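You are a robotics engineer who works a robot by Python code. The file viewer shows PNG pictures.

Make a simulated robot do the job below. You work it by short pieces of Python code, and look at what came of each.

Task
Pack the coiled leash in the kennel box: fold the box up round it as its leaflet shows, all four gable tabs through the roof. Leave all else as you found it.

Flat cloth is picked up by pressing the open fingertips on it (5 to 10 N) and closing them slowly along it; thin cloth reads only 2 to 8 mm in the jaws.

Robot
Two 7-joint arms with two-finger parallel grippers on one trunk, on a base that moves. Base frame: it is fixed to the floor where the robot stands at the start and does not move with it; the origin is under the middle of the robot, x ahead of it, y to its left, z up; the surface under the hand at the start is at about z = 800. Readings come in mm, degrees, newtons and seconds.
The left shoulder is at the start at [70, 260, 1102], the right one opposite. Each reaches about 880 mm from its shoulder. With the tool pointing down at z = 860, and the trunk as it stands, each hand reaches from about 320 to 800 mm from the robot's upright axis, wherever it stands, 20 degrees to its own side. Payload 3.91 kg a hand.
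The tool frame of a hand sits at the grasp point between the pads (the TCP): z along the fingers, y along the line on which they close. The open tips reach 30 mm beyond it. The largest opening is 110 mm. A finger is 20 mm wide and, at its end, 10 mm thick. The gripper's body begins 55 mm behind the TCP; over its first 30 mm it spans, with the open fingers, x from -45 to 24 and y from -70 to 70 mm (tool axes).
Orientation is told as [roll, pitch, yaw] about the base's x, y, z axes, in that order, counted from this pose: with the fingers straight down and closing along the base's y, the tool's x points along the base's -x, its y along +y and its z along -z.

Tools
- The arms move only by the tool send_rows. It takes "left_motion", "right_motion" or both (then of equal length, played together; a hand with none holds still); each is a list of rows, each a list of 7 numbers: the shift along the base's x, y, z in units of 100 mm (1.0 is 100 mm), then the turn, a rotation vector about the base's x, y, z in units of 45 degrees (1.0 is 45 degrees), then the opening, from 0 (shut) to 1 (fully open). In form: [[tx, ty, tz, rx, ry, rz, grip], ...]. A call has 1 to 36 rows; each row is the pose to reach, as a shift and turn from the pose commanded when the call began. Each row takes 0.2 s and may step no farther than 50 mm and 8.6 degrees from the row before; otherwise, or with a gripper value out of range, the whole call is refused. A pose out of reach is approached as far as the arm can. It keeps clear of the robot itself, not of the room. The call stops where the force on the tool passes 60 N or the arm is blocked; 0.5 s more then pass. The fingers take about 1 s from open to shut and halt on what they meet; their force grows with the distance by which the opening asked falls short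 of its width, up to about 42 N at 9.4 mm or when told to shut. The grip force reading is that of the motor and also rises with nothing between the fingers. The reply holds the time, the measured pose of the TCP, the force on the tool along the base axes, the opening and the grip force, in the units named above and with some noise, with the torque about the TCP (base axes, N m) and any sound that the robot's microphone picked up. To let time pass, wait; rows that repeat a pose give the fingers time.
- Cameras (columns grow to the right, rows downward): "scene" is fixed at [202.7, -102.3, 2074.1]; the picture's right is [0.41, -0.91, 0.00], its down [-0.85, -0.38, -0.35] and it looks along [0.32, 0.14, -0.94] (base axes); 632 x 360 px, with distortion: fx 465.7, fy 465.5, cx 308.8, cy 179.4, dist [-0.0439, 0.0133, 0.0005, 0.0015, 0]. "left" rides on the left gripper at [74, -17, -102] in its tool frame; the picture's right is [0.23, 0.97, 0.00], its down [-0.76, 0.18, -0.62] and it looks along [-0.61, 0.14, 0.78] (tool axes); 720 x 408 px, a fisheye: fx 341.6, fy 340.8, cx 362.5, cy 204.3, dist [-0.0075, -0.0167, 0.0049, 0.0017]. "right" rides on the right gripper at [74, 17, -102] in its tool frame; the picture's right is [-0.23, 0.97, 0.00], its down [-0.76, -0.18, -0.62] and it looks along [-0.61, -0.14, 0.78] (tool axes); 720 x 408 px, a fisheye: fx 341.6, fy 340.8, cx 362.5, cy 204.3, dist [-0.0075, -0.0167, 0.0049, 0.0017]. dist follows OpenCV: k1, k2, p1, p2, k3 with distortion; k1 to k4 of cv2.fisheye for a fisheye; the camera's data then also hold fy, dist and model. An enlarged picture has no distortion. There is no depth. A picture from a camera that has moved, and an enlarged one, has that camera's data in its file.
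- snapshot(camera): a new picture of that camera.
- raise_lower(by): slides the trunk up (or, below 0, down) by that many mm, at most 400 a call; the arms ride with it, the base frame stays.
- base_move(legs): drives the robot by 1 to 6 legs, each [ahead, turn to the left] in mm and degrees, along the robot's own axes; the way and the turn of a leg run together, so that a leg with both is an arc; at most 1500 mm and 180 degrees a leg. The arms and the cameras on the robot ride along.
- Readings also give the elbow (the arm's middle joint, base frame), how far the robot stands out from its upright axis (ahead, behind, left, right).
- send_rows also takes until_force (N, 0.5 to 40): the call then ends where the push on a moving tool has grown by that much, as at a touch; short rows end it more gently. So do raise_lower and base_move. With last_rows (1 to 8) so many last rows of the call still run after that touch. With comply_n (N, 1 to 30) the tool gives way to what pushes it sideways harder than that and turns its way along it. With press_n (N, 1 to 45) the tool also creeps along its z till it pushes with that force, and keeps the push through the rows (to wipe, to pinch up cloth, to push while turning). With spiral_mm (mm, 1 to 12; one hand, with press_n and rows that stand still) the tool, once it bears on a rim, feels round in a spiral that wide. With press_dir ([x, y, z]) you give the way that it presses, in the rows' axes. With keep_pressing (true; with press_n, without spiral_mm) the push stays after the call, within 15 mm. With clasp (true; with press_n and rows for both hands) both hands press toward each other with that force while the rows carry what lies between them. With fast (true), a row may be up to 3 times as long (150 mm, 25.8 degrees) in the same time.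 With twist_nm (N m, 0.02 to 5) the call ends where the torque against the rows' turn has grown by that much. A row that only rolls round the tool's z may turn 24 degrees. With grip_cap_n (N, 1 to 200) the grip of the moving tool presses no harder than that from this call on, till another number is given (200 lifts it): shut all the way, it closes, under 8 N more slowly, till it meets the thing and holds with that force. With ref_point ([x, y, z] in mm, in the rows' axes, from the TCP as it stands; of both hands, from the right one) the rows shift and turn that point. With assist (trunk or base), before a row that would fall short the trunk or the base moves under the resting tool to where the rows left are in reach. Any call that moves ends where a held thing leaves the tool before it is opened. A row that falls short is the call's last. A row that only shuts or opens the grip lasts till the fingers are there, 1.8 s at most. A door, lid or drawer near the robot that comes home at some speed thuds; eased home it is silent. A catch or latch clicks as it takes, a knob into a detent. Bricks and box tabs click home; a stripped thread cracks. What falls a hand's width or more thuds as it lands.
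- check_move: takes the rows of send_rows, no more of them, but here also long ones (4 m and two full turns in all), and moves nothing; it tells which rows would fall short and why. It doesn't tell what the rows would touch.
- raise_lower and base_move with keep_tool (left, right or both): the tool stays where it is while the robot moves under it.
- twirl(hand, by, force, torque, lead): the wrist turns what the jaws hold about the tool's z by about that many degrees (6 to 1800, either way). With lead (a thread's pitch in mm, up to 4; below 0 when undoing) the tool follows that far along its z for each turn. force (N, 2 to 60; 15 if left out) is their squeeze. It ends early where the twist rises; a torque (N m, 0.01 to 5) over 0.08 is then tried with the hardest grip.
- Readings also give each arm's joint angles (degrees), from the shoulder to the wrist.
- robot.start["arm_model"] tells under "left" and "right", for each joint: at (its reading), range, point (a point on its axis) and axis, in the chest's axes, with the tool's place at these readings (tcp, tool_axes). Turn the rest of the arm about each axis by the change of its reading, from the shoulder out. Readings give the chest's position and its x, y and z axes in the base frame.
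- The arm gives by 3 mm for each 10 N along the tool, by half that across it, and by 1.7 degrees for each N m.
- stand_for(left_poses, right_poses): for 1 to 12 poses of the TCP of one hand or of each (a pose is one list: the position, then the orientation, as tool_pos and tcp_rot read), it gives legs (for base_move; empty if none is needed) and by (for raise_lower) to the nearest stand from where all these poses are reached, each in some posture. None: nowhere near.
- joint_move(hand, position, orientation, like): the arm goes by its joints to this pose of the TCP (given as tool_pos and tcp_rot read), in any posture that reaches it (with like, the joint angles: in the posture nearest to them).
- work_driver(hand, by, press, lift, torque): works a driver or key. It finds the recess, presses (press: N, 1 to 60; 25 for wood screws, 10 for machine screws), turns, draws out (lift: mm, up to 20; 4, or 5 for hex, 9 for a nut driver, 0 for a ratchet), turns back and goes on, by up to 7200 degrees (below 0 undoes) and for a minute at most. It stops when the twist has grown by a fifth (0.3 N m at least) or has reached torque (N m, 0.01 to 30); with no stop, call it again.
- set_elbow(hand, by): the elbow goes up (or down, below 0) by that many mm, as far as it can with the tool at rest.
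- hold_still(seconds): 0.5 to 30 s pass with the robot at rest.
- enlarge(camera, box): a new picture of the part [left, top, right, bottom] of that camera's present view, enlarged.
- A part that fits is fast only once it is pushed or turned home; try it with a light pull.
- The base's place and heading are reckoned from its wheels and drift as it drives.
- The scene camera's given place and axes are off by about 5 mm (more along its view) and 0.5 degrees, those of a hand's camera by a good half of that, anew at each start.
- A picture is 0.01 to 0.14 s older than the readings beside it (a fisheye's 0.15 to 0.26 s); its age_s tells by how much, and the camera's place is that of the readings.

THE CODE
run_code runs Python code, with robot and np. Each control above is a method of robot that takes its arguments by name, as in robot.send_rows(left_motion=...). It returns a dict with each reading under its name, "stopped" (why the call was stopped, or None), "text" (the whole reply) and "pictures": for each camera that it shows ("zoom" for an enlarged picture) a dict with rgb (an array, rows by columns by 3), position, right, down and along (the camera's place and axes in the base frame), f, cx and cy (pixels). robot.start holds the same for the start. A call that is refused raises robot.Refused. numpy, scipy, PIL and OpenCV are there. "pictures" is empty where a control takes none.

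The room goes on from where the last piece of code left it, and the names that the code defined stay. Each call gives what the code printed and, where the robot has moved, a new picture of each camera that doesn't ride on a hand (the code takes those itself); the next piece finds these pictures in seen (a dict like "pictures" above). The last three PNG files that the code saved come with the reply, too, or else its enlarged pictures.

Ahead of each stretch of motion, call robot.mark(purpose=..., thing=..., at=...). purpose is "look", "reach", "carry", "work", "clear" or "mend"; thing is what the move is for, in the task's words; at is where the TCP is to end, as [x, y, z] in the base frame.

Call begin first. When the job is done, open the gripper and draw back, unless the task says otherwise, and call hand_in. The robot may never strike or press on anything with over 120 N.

Request:
begin()

```text
The code runs in /workdir/runs/start0.
clock: 0.0
left_tool_pos: [480.2, 443.1, 1054.3]
left_tcp_rot: [0.0, 0.0, 0.0]
left_ft_force: [0.5, -0.5, 0.4]
left_torque: [0.0, 0.0, 0.04]
left_gripper_width: 110.0
left_gripper_force: 0.1
left_joint angles: [-25.2, 144.2, 17.6, 101.6, -58.5, 42.1, 135.2]
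left_elbow: [230.9, 475.7, 1372.2]
right_tool_pos: [457.1, -12.1, 1133.8]
right_tcp_rot: [-0.1, 0.0, 0.0]
right_ft_force: [-0.6, 0.3, -0.2]
right_torque: [-0.01, 0.03, 0.02]
right_gripper_width: 110.1
right_gripper_force: 0.1
right_joint angles: [149.4, -2.2, -122.4, 92.3, -51.0, 57.9, -172.3]
right_elbow: [276.8, -220.9, 1418.2]
trunk travel left (down, up): [-612.0, 328.0]
robot x, y, heading: [-1.8, 3.0, -0.0]
stands out: [534.0, 284.0, 554.0, 326.0]
chest position: [0.5, 0.6, 1101.7]
chest axes: [[1.0, 0.0, -0.0002], [0.0, 1.0, -0.0002], [0.0002, 0.0002, 1.0]]
at 0 s; pictures: scene
```

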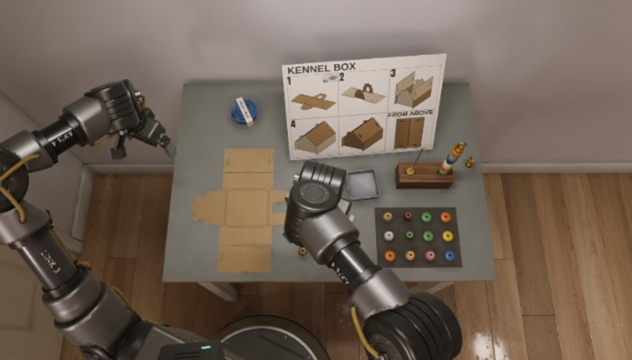

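```python
from PIL import Image
def sv(p,name):
    Image.fromarray(np.asarray(p['rgb']).astype('uint8')).save(name)
r=robot.enlarge(camera='scene',box=[275,48,455,168]); print(r['text']); sv(r['pictures']['zoom'],'a.png')
r=robot.enlarge(camera='scene',box=[170,135,330,285]); sv(r['pictures']['zoom'],'b.png')
print(robot.start.keys()); print(robot.start['arm_model'])
print({k:v for k,v in r['pictures']['zoom'].items() if k!='rgb'})
```

```text
2.96 times; it has an f, cx and cy of its own
dict_keys(['stopped', 'text', 'clock', 'left_tool_pos', 'left_tcp_rot', 'left_ft_force', 'left_torque', 'left_gripper_width', 'left_gripper_force', 'left_joint angles', 'left_elbow', 'right_tool_pos', 'right_tcp_rot', 'right_ft_force', 'right_torque', 'right_gripper_width', 'right_gripper_force', 'right_joint angles', 'right_elbow', 'trunk travel left (down, up)', 'robot x, y, heading', 'stands out', 'chest position', 'chest axes', 'pictures', 'arm_model'])
{'left': {'at': [-25.17, 144.22, 17.61, 101.62, -58.48, 42.05, 135.21], 'range': [[-66.0, 170.0], [-23.0, 147.0], [-147.0, 147.0], [2.0, 144.0], [-84.0, 84.0], [-115.0, 115.0], [-172.0, 172.0]], 'point': [[69.8, 187.6, 0.1], [69.8, 259.9, 0.1], [109.0, 326.3, 83.5], [229.4, 473.5, 270.4], [442.8, 406.6, 201.2], [479.7, 443.2, 143.6], [479.7, 443.2, 88.6]], 'axis': [[0.0, -1.0, -0.0002], [0.9051, 0.0001, -0.4251], [-0.3449, -0.5845, -0.7344], [0.037, 0.7734, -0.6329], [-0.5268, -0.5231, -0.67], [-0.7046, 0.7096, -0.0001], [-0.0002, -0.0001, 1.0]], 'slides': [False, False, False, False, False, False, False], 'tcp': [479.7, 443.2, -46.4], 'tool_axes': [[-1.0, 0.0, -0.0002], [0.0, 1.0, 0.0001], [0.0002, 0.0001, -1.0]]}, 'right': {'at': [149.37, -2.18, -122.43, 92.25, -50.99, 57.91, -172.34], 'range': [[-66.0, 170.0], [-23.0, 147.0], [-147.0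, 147.0], [2.0, 144.0], [-84.0, 84.0], [-115.0, 115.0], [-172.0, 172.0]], 'point': [[69.8, -188.0, 0.0], [69.8, -260.4, 0.0], [127.6, -256.1, 97.7], [276.2, -219.9, 316.1], [391.1, -22.4, 264.8], [456.2, -13.6, 223.7], [456.3, -13.6, 168.7]], 'axis': [[0.0, -1.0, -0.0002], [0.8606, 0.0001, -0.5093], [0.509, 0.0379, 0.86], [-0.7367, 0.5358, 0.4124], [0.526, 0.071, 0.8475], [-0.1337, 0.991, -0.0001], [0.0005, 0.0, -1.0]], 'slides': [False, False, False, False, False, False, False], 'tcp': [456.3, -13.6, 33.7], 'tool_axes': [[-1.0, -0.0005, -0.0005], [-0.0005, 1.0, 0.0], [0.0005, 0.0, -1.0]]}}
{'position': array([ 202.7, -102.3, 2074.1]), 'right': array([ 0.406 , -0.9139,  0.    ]), 'down': array([-0.8545, -0.3796, -0.3546]), 'along': array([ 0.3241,  0.144 , -0.935 ]), 'f': 1102.4, 'cx': 456.3, 'cy': 105.7, 'age_s': 0.097}
at 0 s; pictures: a.png, b.png
```

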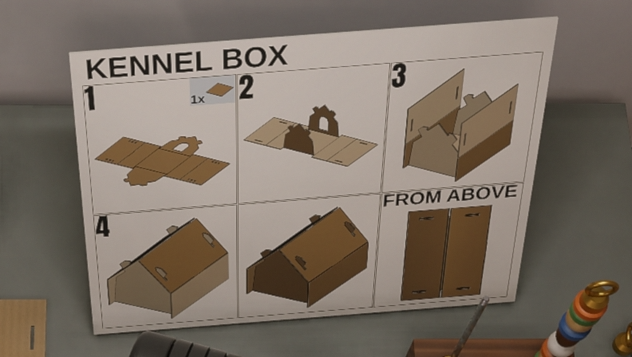

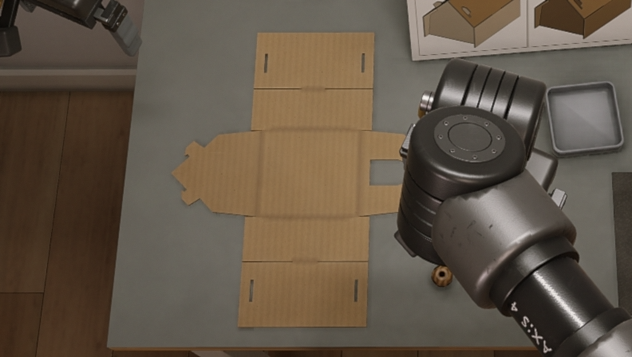

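```python
r=robot.enlarge(camera='scene',box=[282,66,392,122]); sv(r['pictures']['zoom'],'a.png')
r=robot.enlarge(camera='scene',box=[282,108,392,164]); sv(r['pictures']['zoom'],'b.png')
r=robot.enlarge(camera='scene',box=[380,60,450,160]); sv(r['pictures']['zoom'],'c.png')
for n in 'abc':
    im=Image.open(n+'.png'); im.resize((im.width*2,im.height*2),Image.LANCZOS).save(n+'.png')
```

```text
at 0 s; pictures: a.png, b.png, c.png
```

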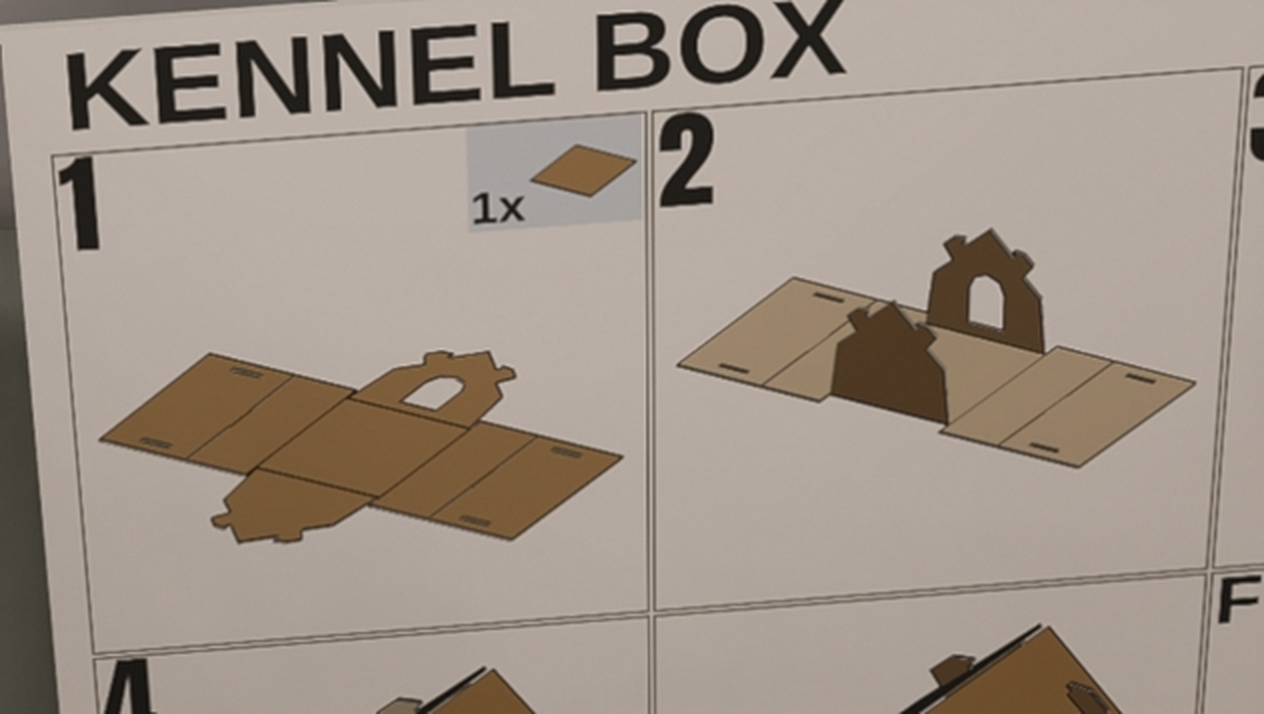

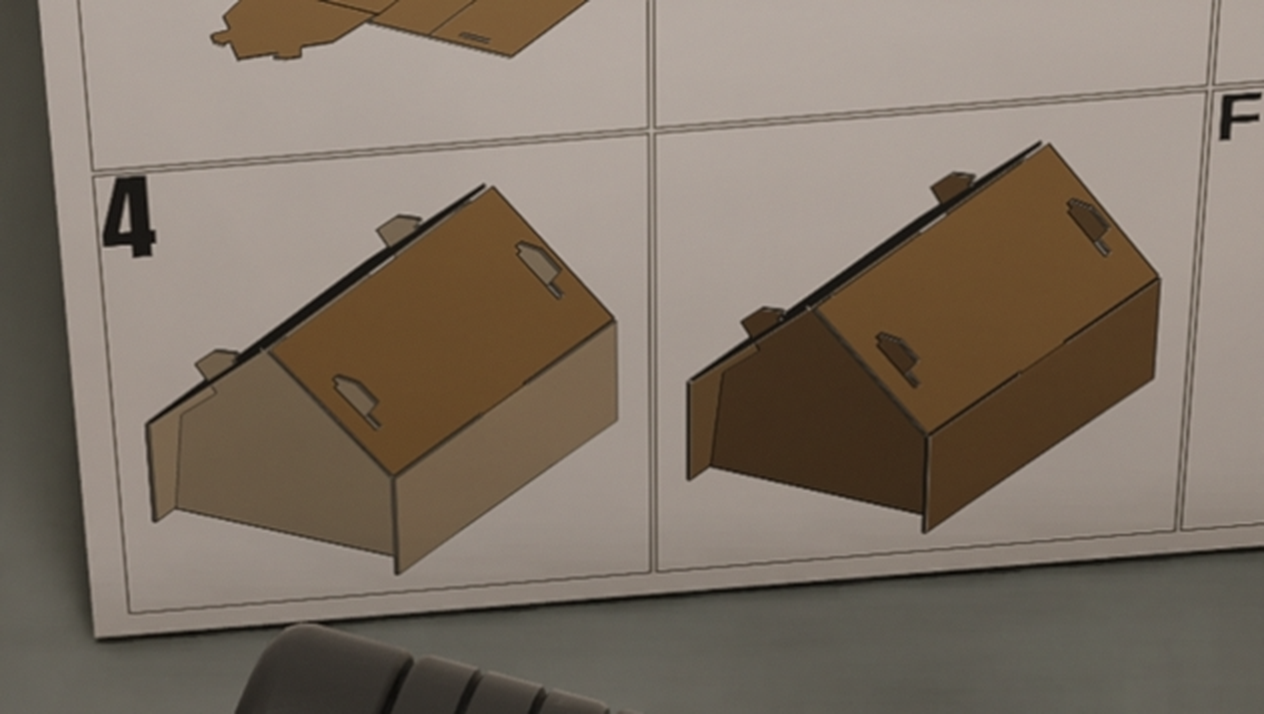

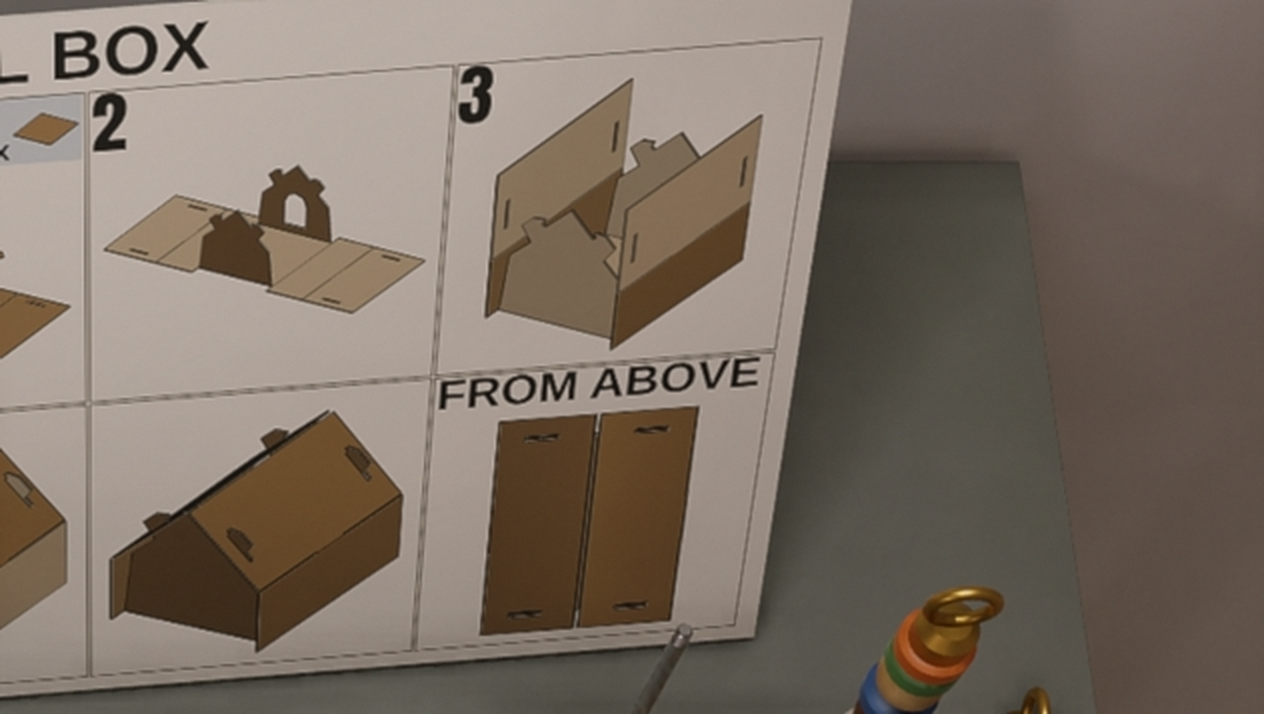

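```python
L=robot.snapshot(camera='left')['pictures']['left']; R=robot.snapshot(camera='right')['pictures']['right']
sv(L,'a.png'); sv(R,'b.png')
print({k:v for k,v in L.items() if k!='rgb'});print({k:v for k,v in R.items() if k!='rgb'})
r=robot.enlarge(camera='scene',box=[215,90,275,130]); sv(r['pictures']['zoom'],'c.png')
for n in 'ab':
    im=Image.open(n+'.png'); im.resize((im.width*2,im.height*2),Image.LANCZOS).save(n+'.png')
```

```text
{'position': array([ 405.8,  428.2, 1158.1]), 'right': array([-2.274e-01,  9.737e-01,  3.000e-04]), 'down': array([0.7625, 0.1779, 0.6221]), 'along': array([ 0.6057,  0.1417, -0.783 ]), 'f': 341.6, 'cx': 362.5, 'cy': 204.3, 'fy': 340.8, 'dist': array([-0.0075, -0.0167,  0.0049,  0.0017]), 'model': 'fisheye', 'age_s': 0.22}
{'position': array([ 382.8,    4.4, 1238.4]), 'right': array([ 0.2267,  0.9739, -0.001 ]), 'down': array([ 0.7616, -0.1766,  0.6235]), 'along': array([ 0.6071, -0.1421, -0.7818]), 'f': 341.6, 'cx': 362.5, 'cy': 204.3, 'fy': 340.8, 'dist': array([-0.0075, -0.0167,  0.0049,  0.0017]), 'model': 'fisheye', 'age_s': 0.21}
at 0 s; pictures: c.png, a.png, b.png
```

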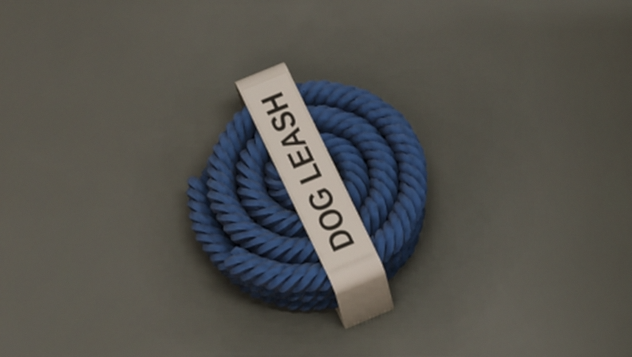

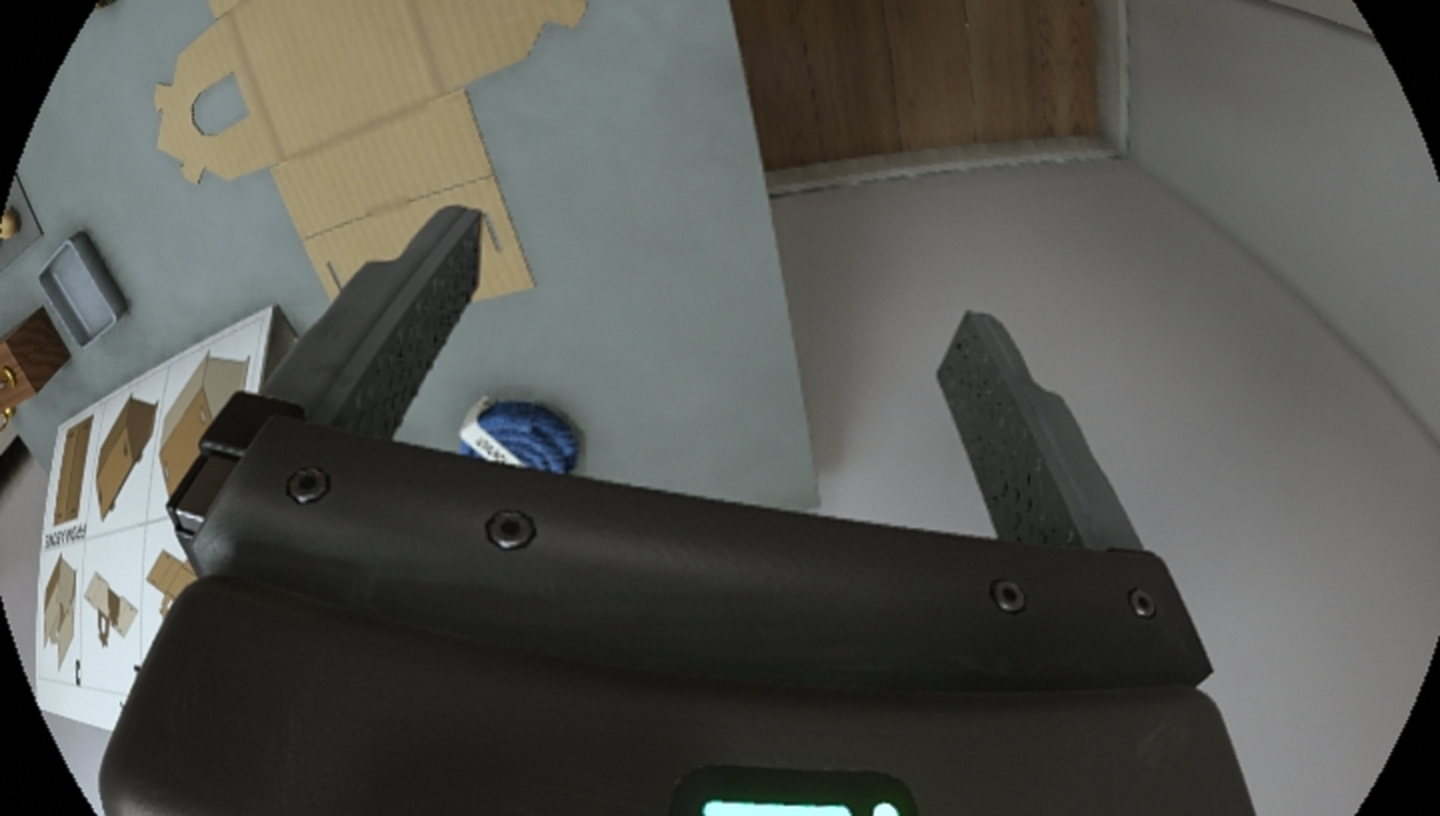

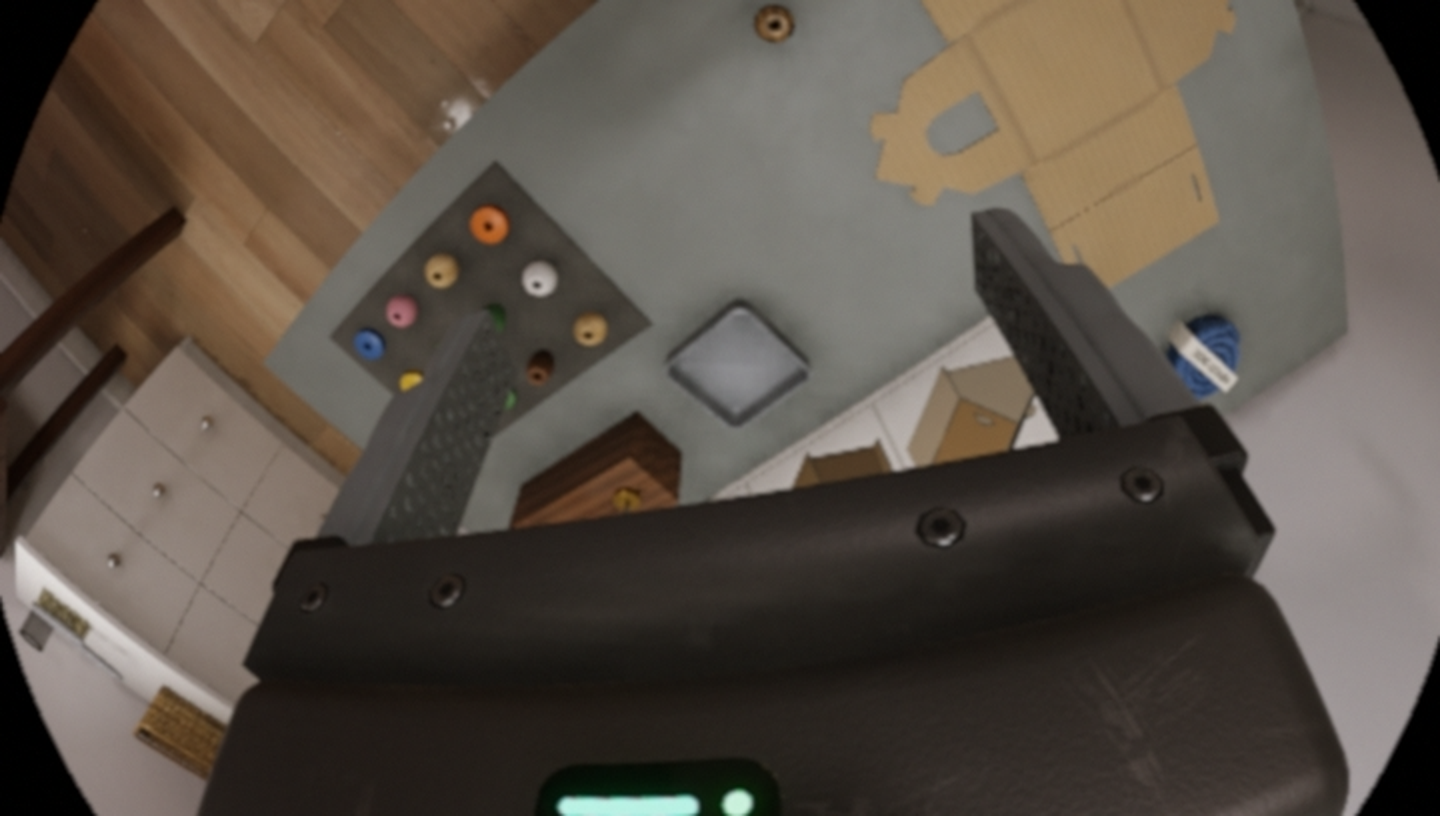

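```python
import cv2
from scipy.spatial.transform import Rotation as Rot
def proj(p,X):
    X=np.asarray(X,float); d=X-p['position']
    x=d@p['right']; y=d@p['down']; z=d@p['along']
    fx=p['f']; fy=p.get('fy',fx)
    if p.get('model')=='fisheye':
        r=np.hypot(x,y); th=np.arctan2(r,z); k=p['dist']
        td=th*(1+k[0]*th**2+k[1]*th**4+k[2]*th**6+k[3]*th**8)
        s=td/np.maximum(r,1e-9); a=x*s;b=y*s
    else:
        a=x/z;b=y/z
        if p.get('dist') is not None:
            k1,k2,p1,p2,k3=p['dist']; r2=a*a+b*b; m=1+k1*r2+k2*r2**2+k3*r2**3
            a,b=a*m+2*p1*a*b+p2*(r2+2*a*a), b*m+p1*(r2+2*b*b)+2*p2*a*b
    return np.stack([fx*a+p['cx'],fy*b+p['cy']],-1)
def ray(p,u,v):
    fx=p['f']; fy=p.get('fy',fx)
    a=(u-p['cx'])/fx;b=(v-p['cy'])/fy
    if p.get('model')=='fisheye':
        td=np.hypot(a,b);k=p['dist'];th=td
        for _ in range(20): th=td/(1+k[0]*th**2+k[1]*th**4+k[2]*th**6+k[3]*th**8)
        d=np.array([a/td*np.sin(th),b/td*np.sin(th),np.cos(th)])
    else:
        if p.get('dist') is not None:
            K=np.array([[fx,0,p['cx']],[0,fy,p['cy']],[0,0,1]])
            a,b=cv2.undistortPoints(np.array([[[u,v]]],float),K,np.array(p['dist'],float))[0,0]
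        d=np.array([a,b,1.])
    w=d[0]*np.array(p['right'])+d[1]*np.array(p['down'])+d[2]*np.array(p['along'])
    return w/np.linalg.norm(w)
def onz(p,u,v,z=800):
    d=ray(p,u,v); o=np.array(p['position']); return o+d*(z-o[2])/d[2]
def tri(obs):
    A=np.zeros((3,3));b=np.zeros(3)
    for p,u,v in obs:
        d=ray(p,u,v);M=np.eye(3)-np.outer(d,d);A+=M;b+=M@np.array(p['position'])
    X=np.linalg.solve(A,b)
    return X,[float(np.linalg.norm(np.cross(X-p['position'],ray(p,u,v)))) for p,u,v in obs]
S=robot.start['pictures']['scene']
print({k:v for k,v in S.items() if k!='rgb'})
for uv in [(225,150),(274,150),(270,272),(217,272),(183,83),(163,281),(495,280),(470,83),(244,112),(302,251),(290,160),(432,151),(362,184)]:
    print(uv,onz(S,*uv).round(1))
Z1=robot.enlarge(camera='scene',box=[185,178,291,238])['pictures']['zoom']
Z2=robot.enlarge(camera='scene',box=[195,140,301,200])['pictures']['zoom']
Z3=robot.enlarge(camera='scene',box=[195,222,301,282])['pictures']['zoom']
def sv2(p,name,k=2):
    im=Image.fromarray(np.asarray(p['rgb']).astype('uint8')); im.resize((im.width*k,im.height*k),Image.BICUBIC).save(name)
sv2(Z1,'a.png');sv2(Z2,'b.png');sv2(Z3,'c.png')
```

```text
{'position': array([ 202.7, -102.3, 2074.1]), 'right': array([ 0.406 , -0.9139,  0.    ]), 'down': array([-0.8545, -0.3796, -0.3546]), 'along': array([ 0.3241,  0.144 , -0.935 ]), 'f': 465.7, 'cx': 308.8, 'cy': 179.4, 'fy': 465.5, 'dist': array([-0.0439,  0.0133,  0.0005,  0.0015,  0.    ]), 'model': 'radial', 'age_s': 0.097}
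(225, 150) [628.5 362.5 800. ]
(274, 150) [688.2 227.7 800. ]
(270, 272) [354.6  81.  800. ]
(217, 272) [295.3 213.3 800. ]
(183, 83) [782.4 595.5 800. ]
(163, 281) [213.1 336.6 800. ]
(495, 280) [ 582.3 -487.9  800. ]
(470, 83) [1154.8 -242.7  800. ]
(244, 112) [767.2 368.7 800. ]
(302, 251) [443.   25.1 800. ]
(290, 160) [678.1 170.1 800. ]
(432, 151) [ 877.9 -207.   800. ]
(362, 184) [694.2 -53.6 800. ]
at 0 s; pictures: a.png, b.png, c.png
```

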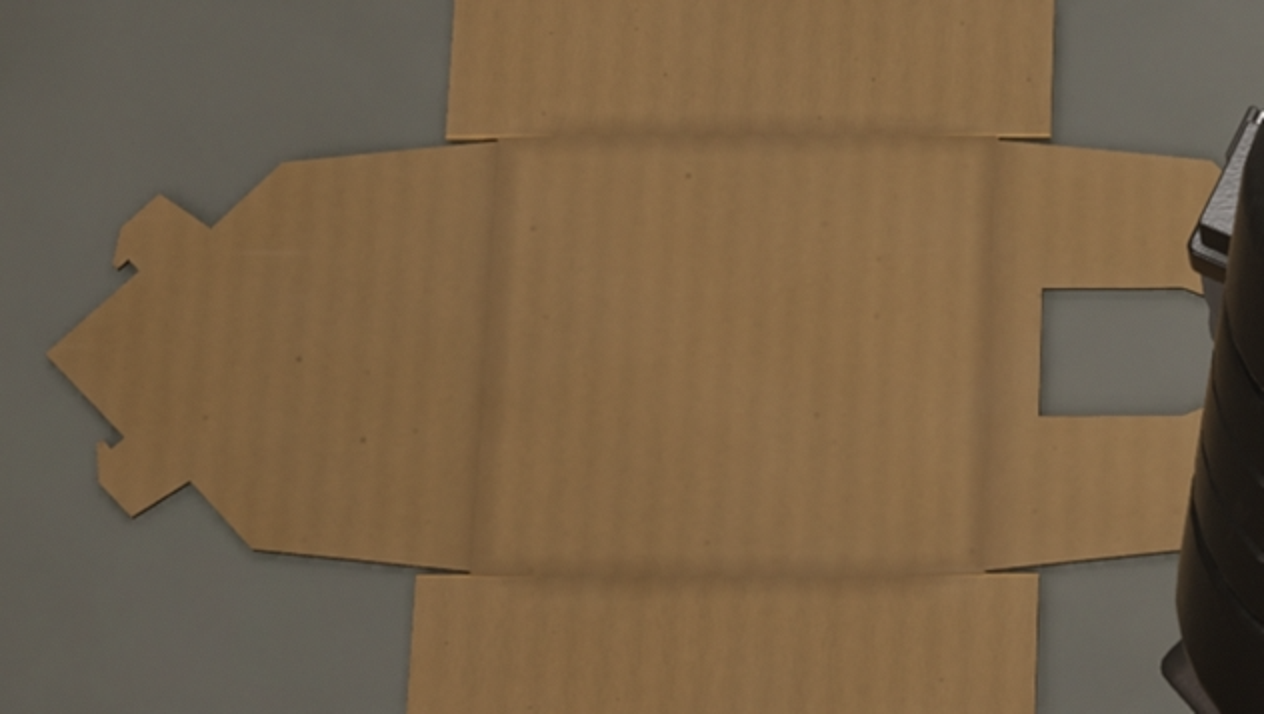

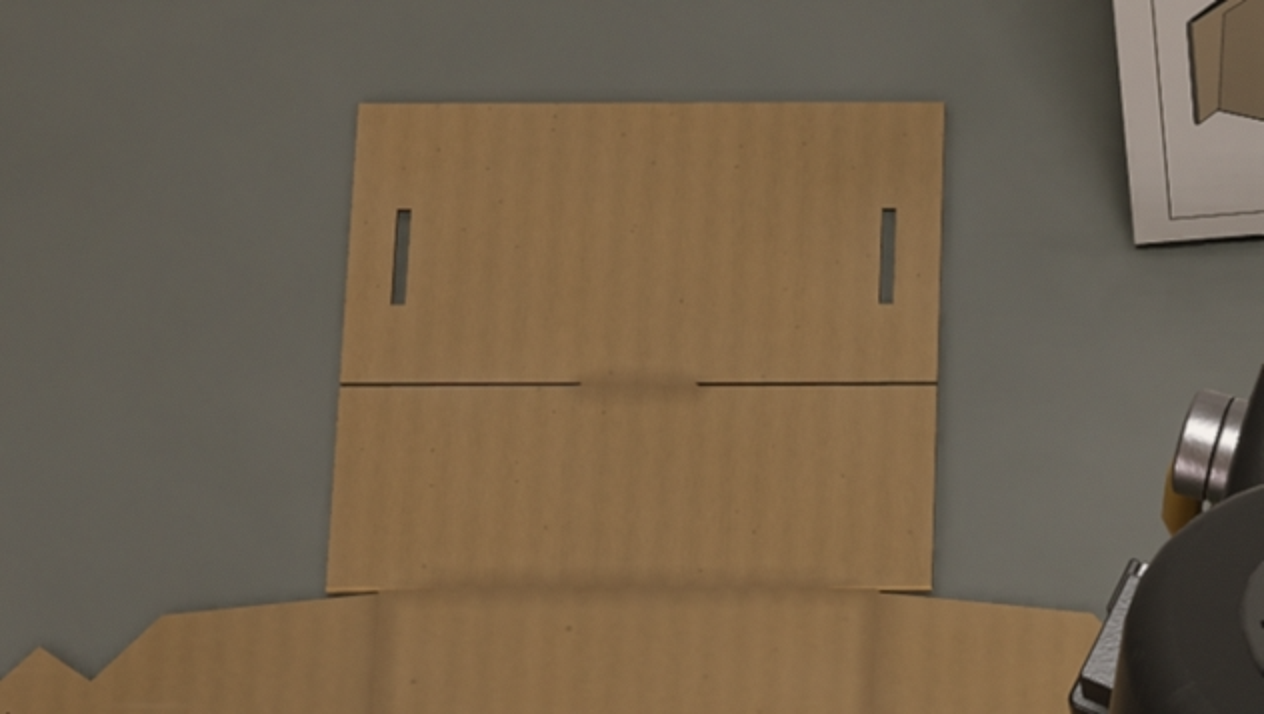

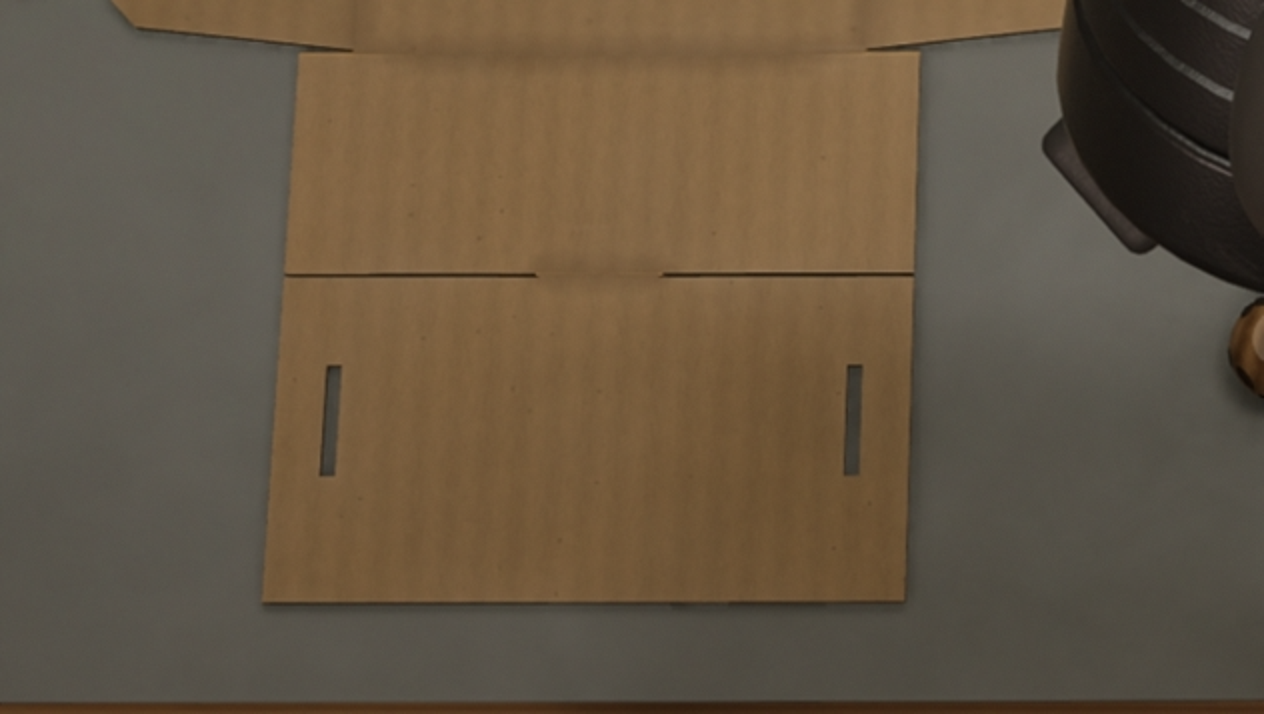

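```python
def h2(U,V,k=2): return ((U+.5)/k-.5,(V+.5)/k-.5)
pts={'fL':(Z2,360,103),'fR':(Z2,944,101),'nL':(Z3,263,602),'nR':(Z3,905,601),
'b_fL':(Z1,498,140),'b_fR':(Z1,999,138),'b_nL':(Z1,470,573),'b_nR':(Z1,986,571),
'w_fL':(Z1,446,139),'w_fR':(Z1,1051,137),'w_nL':(Z1,416,575),'w_nR':(Z1,1038,573),
'e_fL':(Z2,340,384),'e_fR':(Z2,937,383),'e_nL':(Z3,285,275),'e_nR':(Z3,914,274),
'apex':(Z1,47,356),'sh_f':(Z1,283,162),'sh_n':(Z1,254,549),
't_f0':(Z1,211,228),'t_f1':(Z1,160,194),'t_f2':(Z1,120,228),'t_f3':(Z1,113,263),'t_f4':(Z1,119,269),'t_f5':(Z1,129,259),'t_f6':(Z1,138,272),
't_n0':(Z1,190,482),'t_n1':(Z1,133,517),'t_n2':(Z1,98,481),'t_n3':(Z1,97,446),'t_n4':(Z1,102,439),'t_n5':(Z1,111,448),'t_n6':(Z1,123,437),
's_fL0':(Z2,398,304),'s_fL1':(Z2,404,209),'s_fR0':(Z2,886,303),'s_fR1':(Z2,889,208),
's_nL0':(Z3,334,365),'s_nL1':(Z3,327,476),'s_nR0':(Z3,855,365),'s_nR1':(Z3,851,475),'sa':(Z3,326,365),'sb':(Z3,342,365),'d0':(Z1,1042,289),'d1':(Z1,1039,415)}
W={k:onz(p,*h2(u,v),z=802) for k,(p,u,v) in pts.items()}
C0=np.mean([W[k] for k in('b_fL','b_fR','b_nL','b_nR')],0)
ex=(W['fL']+W['fR']-W['nL']-W['nR']);ex/=np.linalg.norm(ex);ey=np.cross([0,0,1],ex)
print(C0,np.degrees(np.arctan2(ex[1],ex[0])))
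for k in W: print(k,W[k].round(1),np.array([(W[k]-C0)@ex,(W[k]-C0)@ey]).round(1))
ZL=robot.enlarge(camera='left',box=[60,0,310,160])['pictures']['zoom']; sv2(ZL,'a.png')
ZR=robot.enlarge(camera='right',box=[420,0,640,150])['pictures']['zoom']; sv2(ZR,'b.png')
```

```text
[492.70142655 220.7886576  802.        ] 24.07636231571355
fL [632.  363.8 802. ] [185.5  73.7]
fR [692.4 229.3 802. ] [185.8 -73.7]
nL [293.6 212.5 802. ] [-185.1   73.7]
nR [353.6  77.9 802. ] [-185.2  -73.7]
b_fL [517.4 298.8 802. ] [54.4 61.2]
b_fR [567.6 187.2 802. ] [ 54.6 -61.2]
b_nL [417.8 254.4 802. ] [-54.6  61.2]
b_nR [468.  142.7 802. ] [-54.4 -61.2]
w_fL [512.5 310.6 802. ] [54.7 73.9]
w_fR [573.  175.7 802. ] [ 54.9 -73.9]
w_nL [412.2 265.9 802. ] [-55.1  74. ]
w_nR [472.6 131.2 802. ] [-54.9 -73.6]
e_fL [562.3 332.9 802. ] [109.2  73.9]
e_fR [622.5 197.9 802. ] [109.2 -73.8]
e_nL [363.2 243.7 802. ] [-108.9   73.7]
e_nR [423.3 109.  802. ] [-109.   -73.8]
apex [424.3 372.5 802. ] [ -0.6 166.5]
sh_f [491.  344.2 802. ] [ 48.8 113.3]
sh_n [402.2 304.1 802. ] [-48.6 113. ]
t_f0 [468.9 352.1 802. ] [ 31.9 129.5]
t_f1 [471.6 367.6 802. ] [ 40.6 142.6]
t_f2 [460.  372.3 802. ] [ 31.9 151.6]
t_f3 [451.4 369.5 802. ] [ 23.  152.6]
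t_f4 [450.7 367.4 802. ] [ 21.4 151. ]
t_f5 [453.9 366.4 802. ] [ 24.  148.8]
t_f6 [451.9 362.8 802. ] [ 20.7 146.3]
t_n0 [410.6 325.9 802. ] [-32.1 129.5]
t_n1 [397.5 334.2 802. ] [-40.7 142.4]
t_n2 [401.9 346.1 802. ] [-31.8 151.5]
t_n3 [409.4 350.6 802. ] [-23.1 152.5]
t_n4 [411.4 350.3 802. ] [-21.4 151.4]
t_n5 [410.3 347.3 802. ] [-23.6 149.1]
t_n6 [413.9 346.  802. ] [-20.9 146.4]
s_fL0 [587.1 329.6 802. ] [130.6  60.9]
s_fL1 [610.6 340.2 802. ] [156.4  60.9]
s_fR0 [636.7 218.7 802. ] [130.6 -60.6]
s_fR1 [660.2 229.2 802. ] [156.4 -60.6]
s_nL0 [348.9 223.2 802. ] [-130.3   60.9]
s_nL1 [325.3 212.6 802. ] [-156.2   60.9]
s_nR0 [398.2 112.2 802. ] [-130.5  -60.6]
s_nR1 [374.7 101.9 802. ] [-156.2  -60.4]
sa [348.2 224.9 802. ] [-130.3   62.8]
sb [349.7 221.5 802. ] [-130.3   59. ]
d0 [536.9 160.9 802. ] [ 15.9 -72.7]
d1 [507.9 147.8 802. ] [-15.9 -72.8]
at 0 s; pictures: a.png, b.png
```

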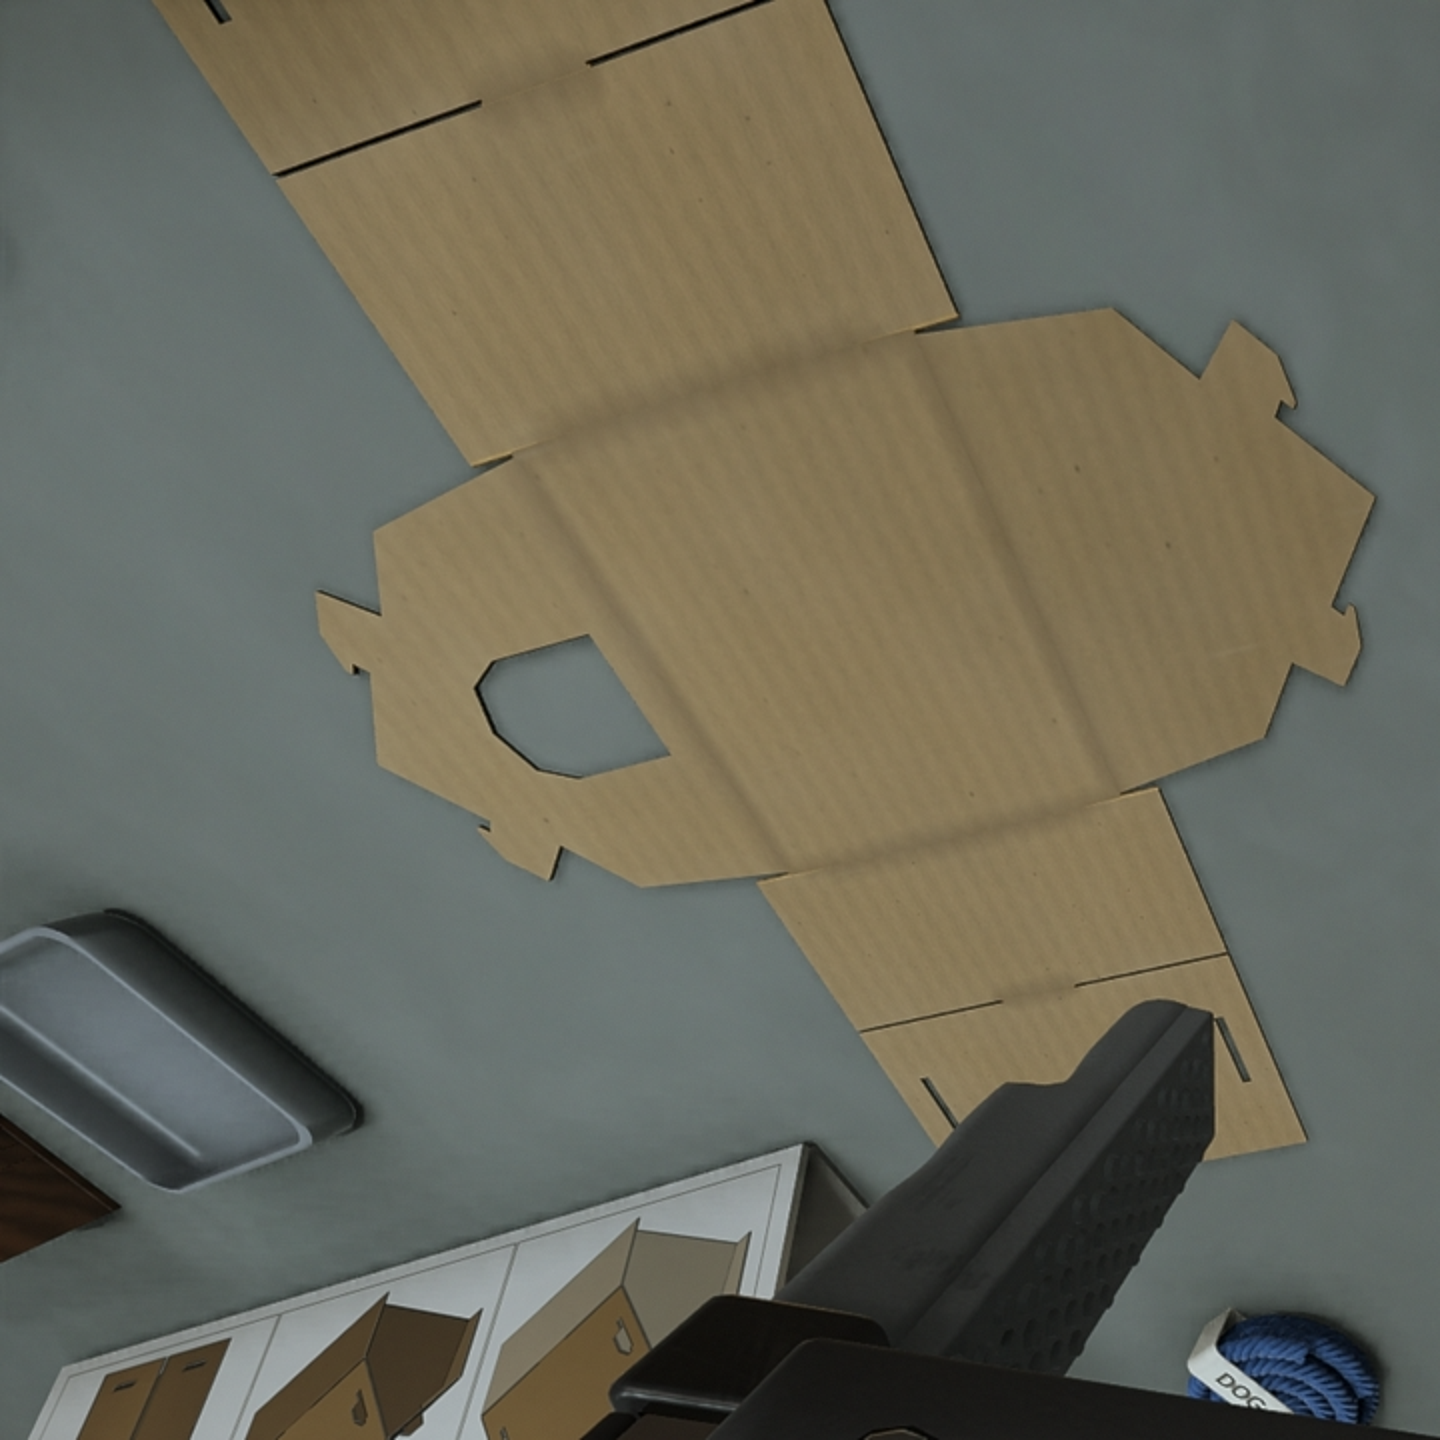

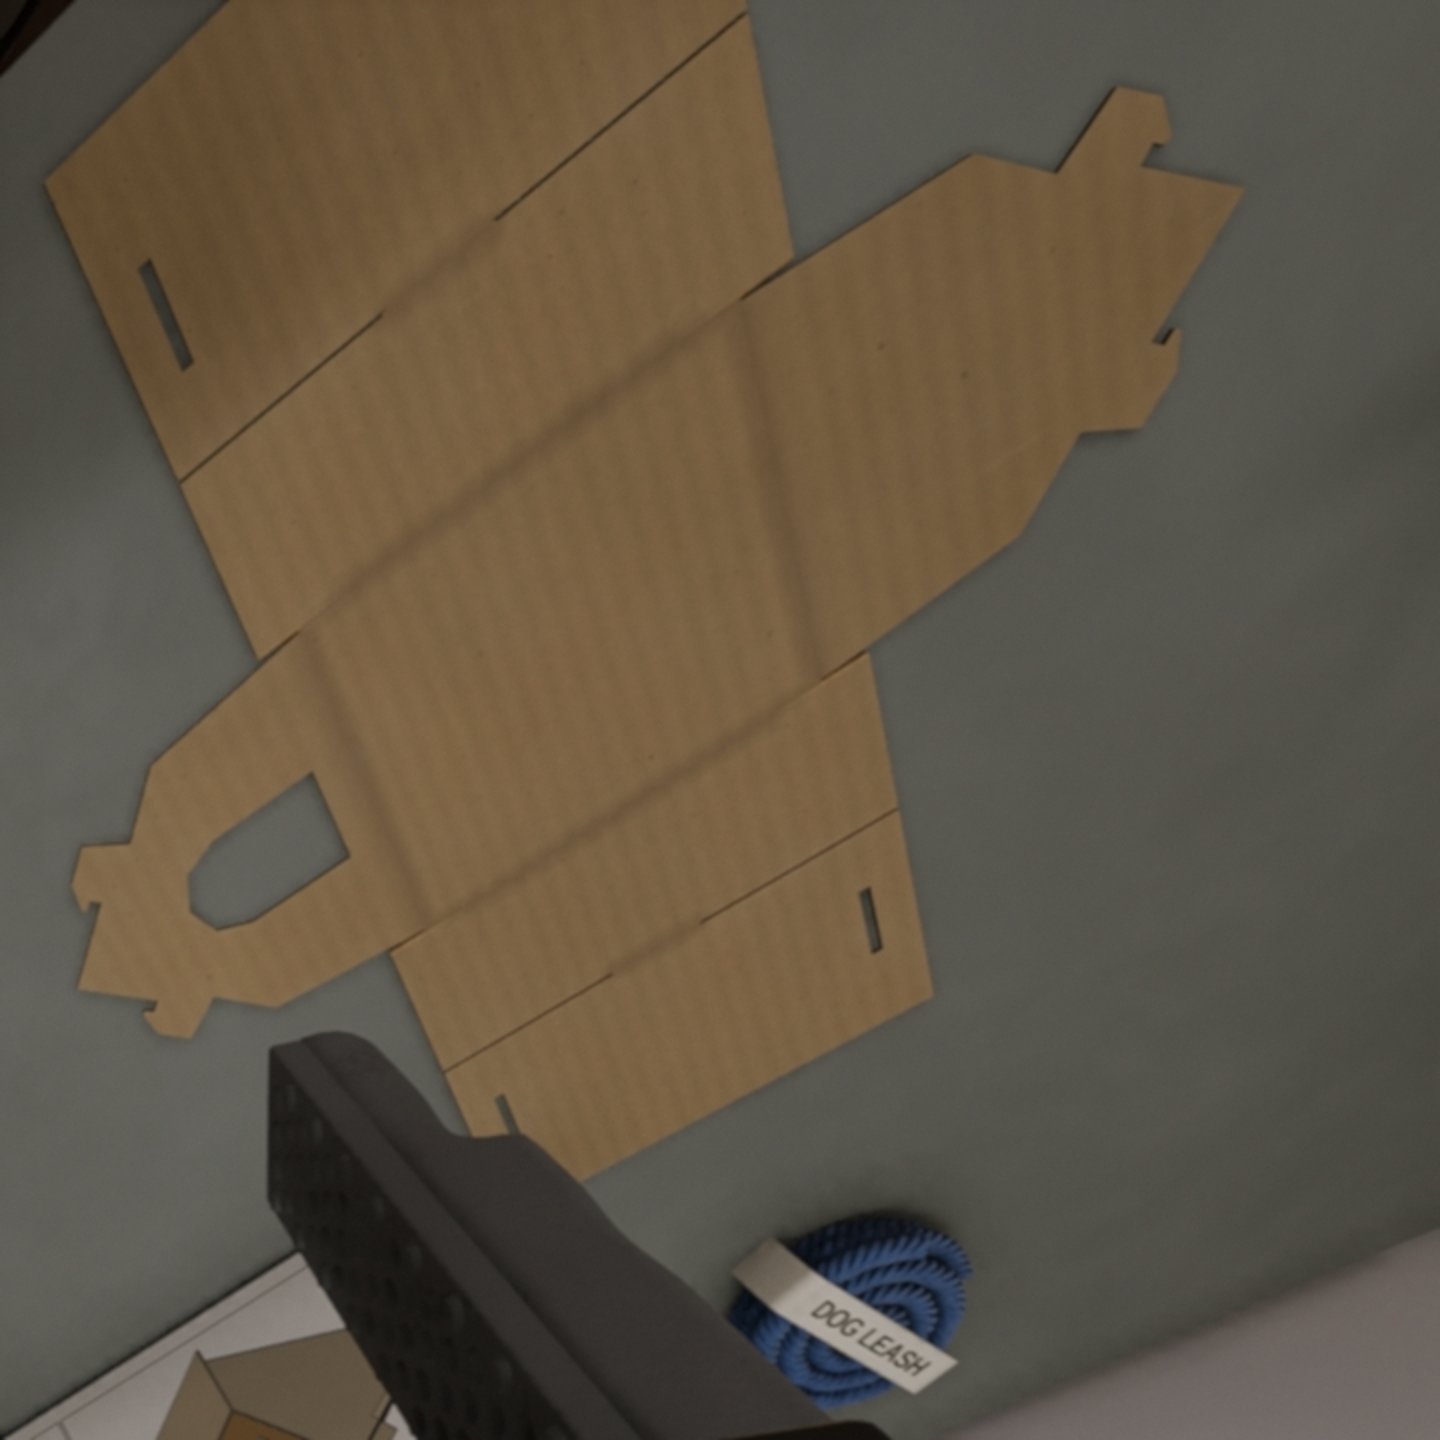

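```python
pl={'fL':(1307,1140),'b_fL':(1122,795),'b_fR':(787,873),'b_nL':(916,331),'b_nR':(513,457),'apex':(1375,497),'sh_f':(1265,738),'sh_n':(1113,308),'t_f1':(1343,686),'t_n1':(1233,320),'e_fL':(1227,953),'e_fR':(860,1031),'e_nR':(274,176),'apexR':(378,765),'d0':(670,755),'d1':(589,634)}
pr={'fL':(934,995),'b_fL':(822,680),'b_nL':(742,299),'b_nR':(300,632),'apex':(1245,187),'sh_f':(1018,537),'sh_n':(975,154),'t_f1':(1140,428),'t_n1':(1117,86),'e_fL':(898,809),'e_fR':(445,1071),'e_nR':(181,482),'apexR':(79,989),'nR':(45,182),'e_nL':(748,12),'d0':(350,856),'d1':(312,772)}
for k in pr:
    o=[]
    if k in pts: o.append((pts[k][0],*h2(*pts[k][1:])))
    if k in pl: o.append((ZL,*h2(*pl[k])))
    o.append((ZR,*h2(*pr[k])))
    X,res=tri(o)
    print(k,X.round(1),np.round(res,1),'|',[onz(*a,z=802)[:2].round(1) for a in o])
ZLe=robot.enlarge(camera='scene',box=[215,90,275,130])['pictures']['zoom']
# leash band corners
for n,a,b in [('c1',(235,82),(958,1362)),('c2',(285,62),(914,1393)),('c3',(346,329),(775,1238)),('c4',(394,309),(733,1272))]:
    print(n,tri([(ZLe,*a),(ZR,*h2(*b))]))
for z in (800,810,820,830): print(z,[onz(ZLe,*a,z=z).round(1) for a in [(188,190),(428,190),(310,80),(310,310),(310,185)]])
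```

```text
fL [623.5 361.4 802. ] [8.2 7.2 1.9] | [array([632. , 363.8]), array([615.6, 359.7]), array([622. , 362.6])]
b_fL [509.5 296.6 804.4] [7.1 5.5 1.6] | [array([517.4, 298.8]), array([504.4, 295.6]), array([508.6, 297.4])]
b_nL [411.1 252.3 806.3] [6.  5.  1.8] | [array([417.8, 254.4]), array([406.2, 251. ]), array([410.3, 253. ])]
b_nR [461.1 142.1 804.6] [6.3 4.7 1.6] | [array([468. , 142.7]), array([456.7, 141. ]), array([459.9, 142.6])]
apex [417.1 368.4 808. ] [6.3 4.9 2.4] | [array([424.3, 372.5]), array([412.3, 367.6]), array([416.4, 370.6])]
sh_f [483.1 340.8 805.7] [7.1 5.9 1.6] | [array([491. , 344.2]), array([477.9, 339.8]), array([482.8, 342.1])]
sh_n [395.5 301.2 807.5] [5.9 4.8 2.1] | [array([402.2, 304.1]), array([390.5, 300. ]), array([394.6, 302.7])]
t_f1 [463.5 363.4 807.2] [7.  5.7 1.9] | [array([471.6, 367.6]), array([458.6, 362.3]), array([463.3, 365.5])]
t_n1 [390.7 330.5 807.9] [5.9 4.6 2.6] | [array([397.5, 334.2]), array([385.8, 329.4]), array([389.6, 332. ])]
e_fL [553.7 329.9 804.3] [7.7 6.4 1.3] | [array([562.3, 332.9]), array([547.9, 328.5]), array([553.2, 331.3])]
e_fR [614.5 197.  801.5] [7.7 6.  2.2] | [array([622.5, 197.9]), array([607.7, 197. ]), array([612.2, 197.6])]
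e_nR [416.9 108.8 805.1] [5.7 4.3 1.4] | [array([423.3, 109. ]), array([412.8, 107.4]), array([415.7, 109.3])]
apexR [549.7  69.3 803.4] [1.3 1.3] | [array([548.8,  68.3]), array([551.7,  69.6])]
nR [349.9  73.2 833. ] [0.3 0.3] | [array([353.6,  77.9]), array([347.4,  78.2])]
e_nL [359.4 239.2 811.5] [3. 3.] | [array([363.2, 243.7]), array([356.5, 242.3])]
d0 [529.4 159.7 803.9] [6.8 4.9 1.9] | [array([536.9, 160.9]), array([524.9, 158.7]), array([528. , 160.1])]
d1 [500.5 146.8 804.1] [6.7 5.1 1.6] | [array([507.9, 147.8]), array([495.8, 145.9]), array([499.4, 147.2])]
c1 (array([785.99866326, 407.35991417, 819.03155481]), [3.637528560036257, 3.637528560036127])
c2 (array([800.79477239, 395.76684942, 817.79184704]), [3.754598855998528, 3.7545988559983576])
c3 (array([726.63524119, 338.79804608, 791.42402086]), [4.181347960316137, 4.181347960316055])
c4 (array([741.99013203, 327.87409479, 788.66113494]), [3.7916931482521603, 3.791693148252066])
800 [array([752.6, 408.1, 800. ]), array([786.7, 331.4, 800. ]), array([809.2, 389. , 800. ]), array([728. , 347.9, 800. ]), array([771.7, 370. , 800. ])]
810 [array([748.3, 404.1, 810. ]), array([782.1, 328. , 810. ]), array([804.5, 385.1, 810. ]), array([723.8, 344.4, 810. ]), array([767.2, 366.3, 810. ])]
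820 [array([744. , 400.1, 820. ]), array([777.5, 324.6, 820. ]), array([799.7, 381.3, 820. ]), array([719.7, 340.9, 820. ]), array([762.8, 362.6, 820. ])]
830 [array([739.7, 396.1, 830. ]), array([772.9, 321.2, 830. ]), array([795. , 377.4, 830. ]), array([715.6, 337.3, 830. ]), array([758.3, 358.9, 830. ])]
at 0 s; pictures: 015_zoom.png
```

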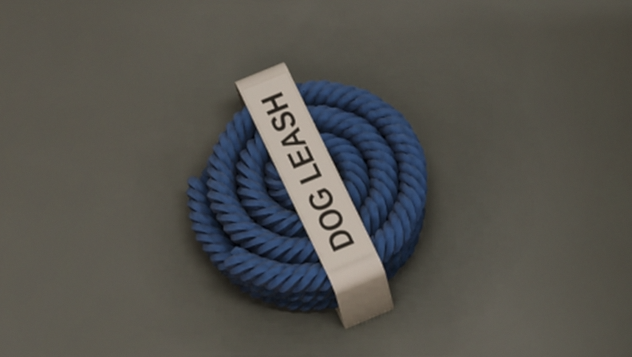

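```python
F1=robot.enlarge(camera='left',box=[140,80,280,220])['pictures']['zoom']; sv2(F1,'a.png',1)
F2=robot.enlarge(camera='left',box=[440,140,580,280])['pictures']['zoom']; sv2(F2,'b.png',1)
F3=robot.enlarge(camera='scene',box=[60,75,200,170])['pictures']['zoom']; sv2(F3,'c.png',2)
for uv in [(80,170),(72,240)]: print(onz(S,*uv,z=0))
```

```text
[ 515.04373008 1253.45627951    0.        ]
[ 207.45758301 1091.62451832    0.        ]
at 0 s; pictures: a.png, b.png, c.png
```

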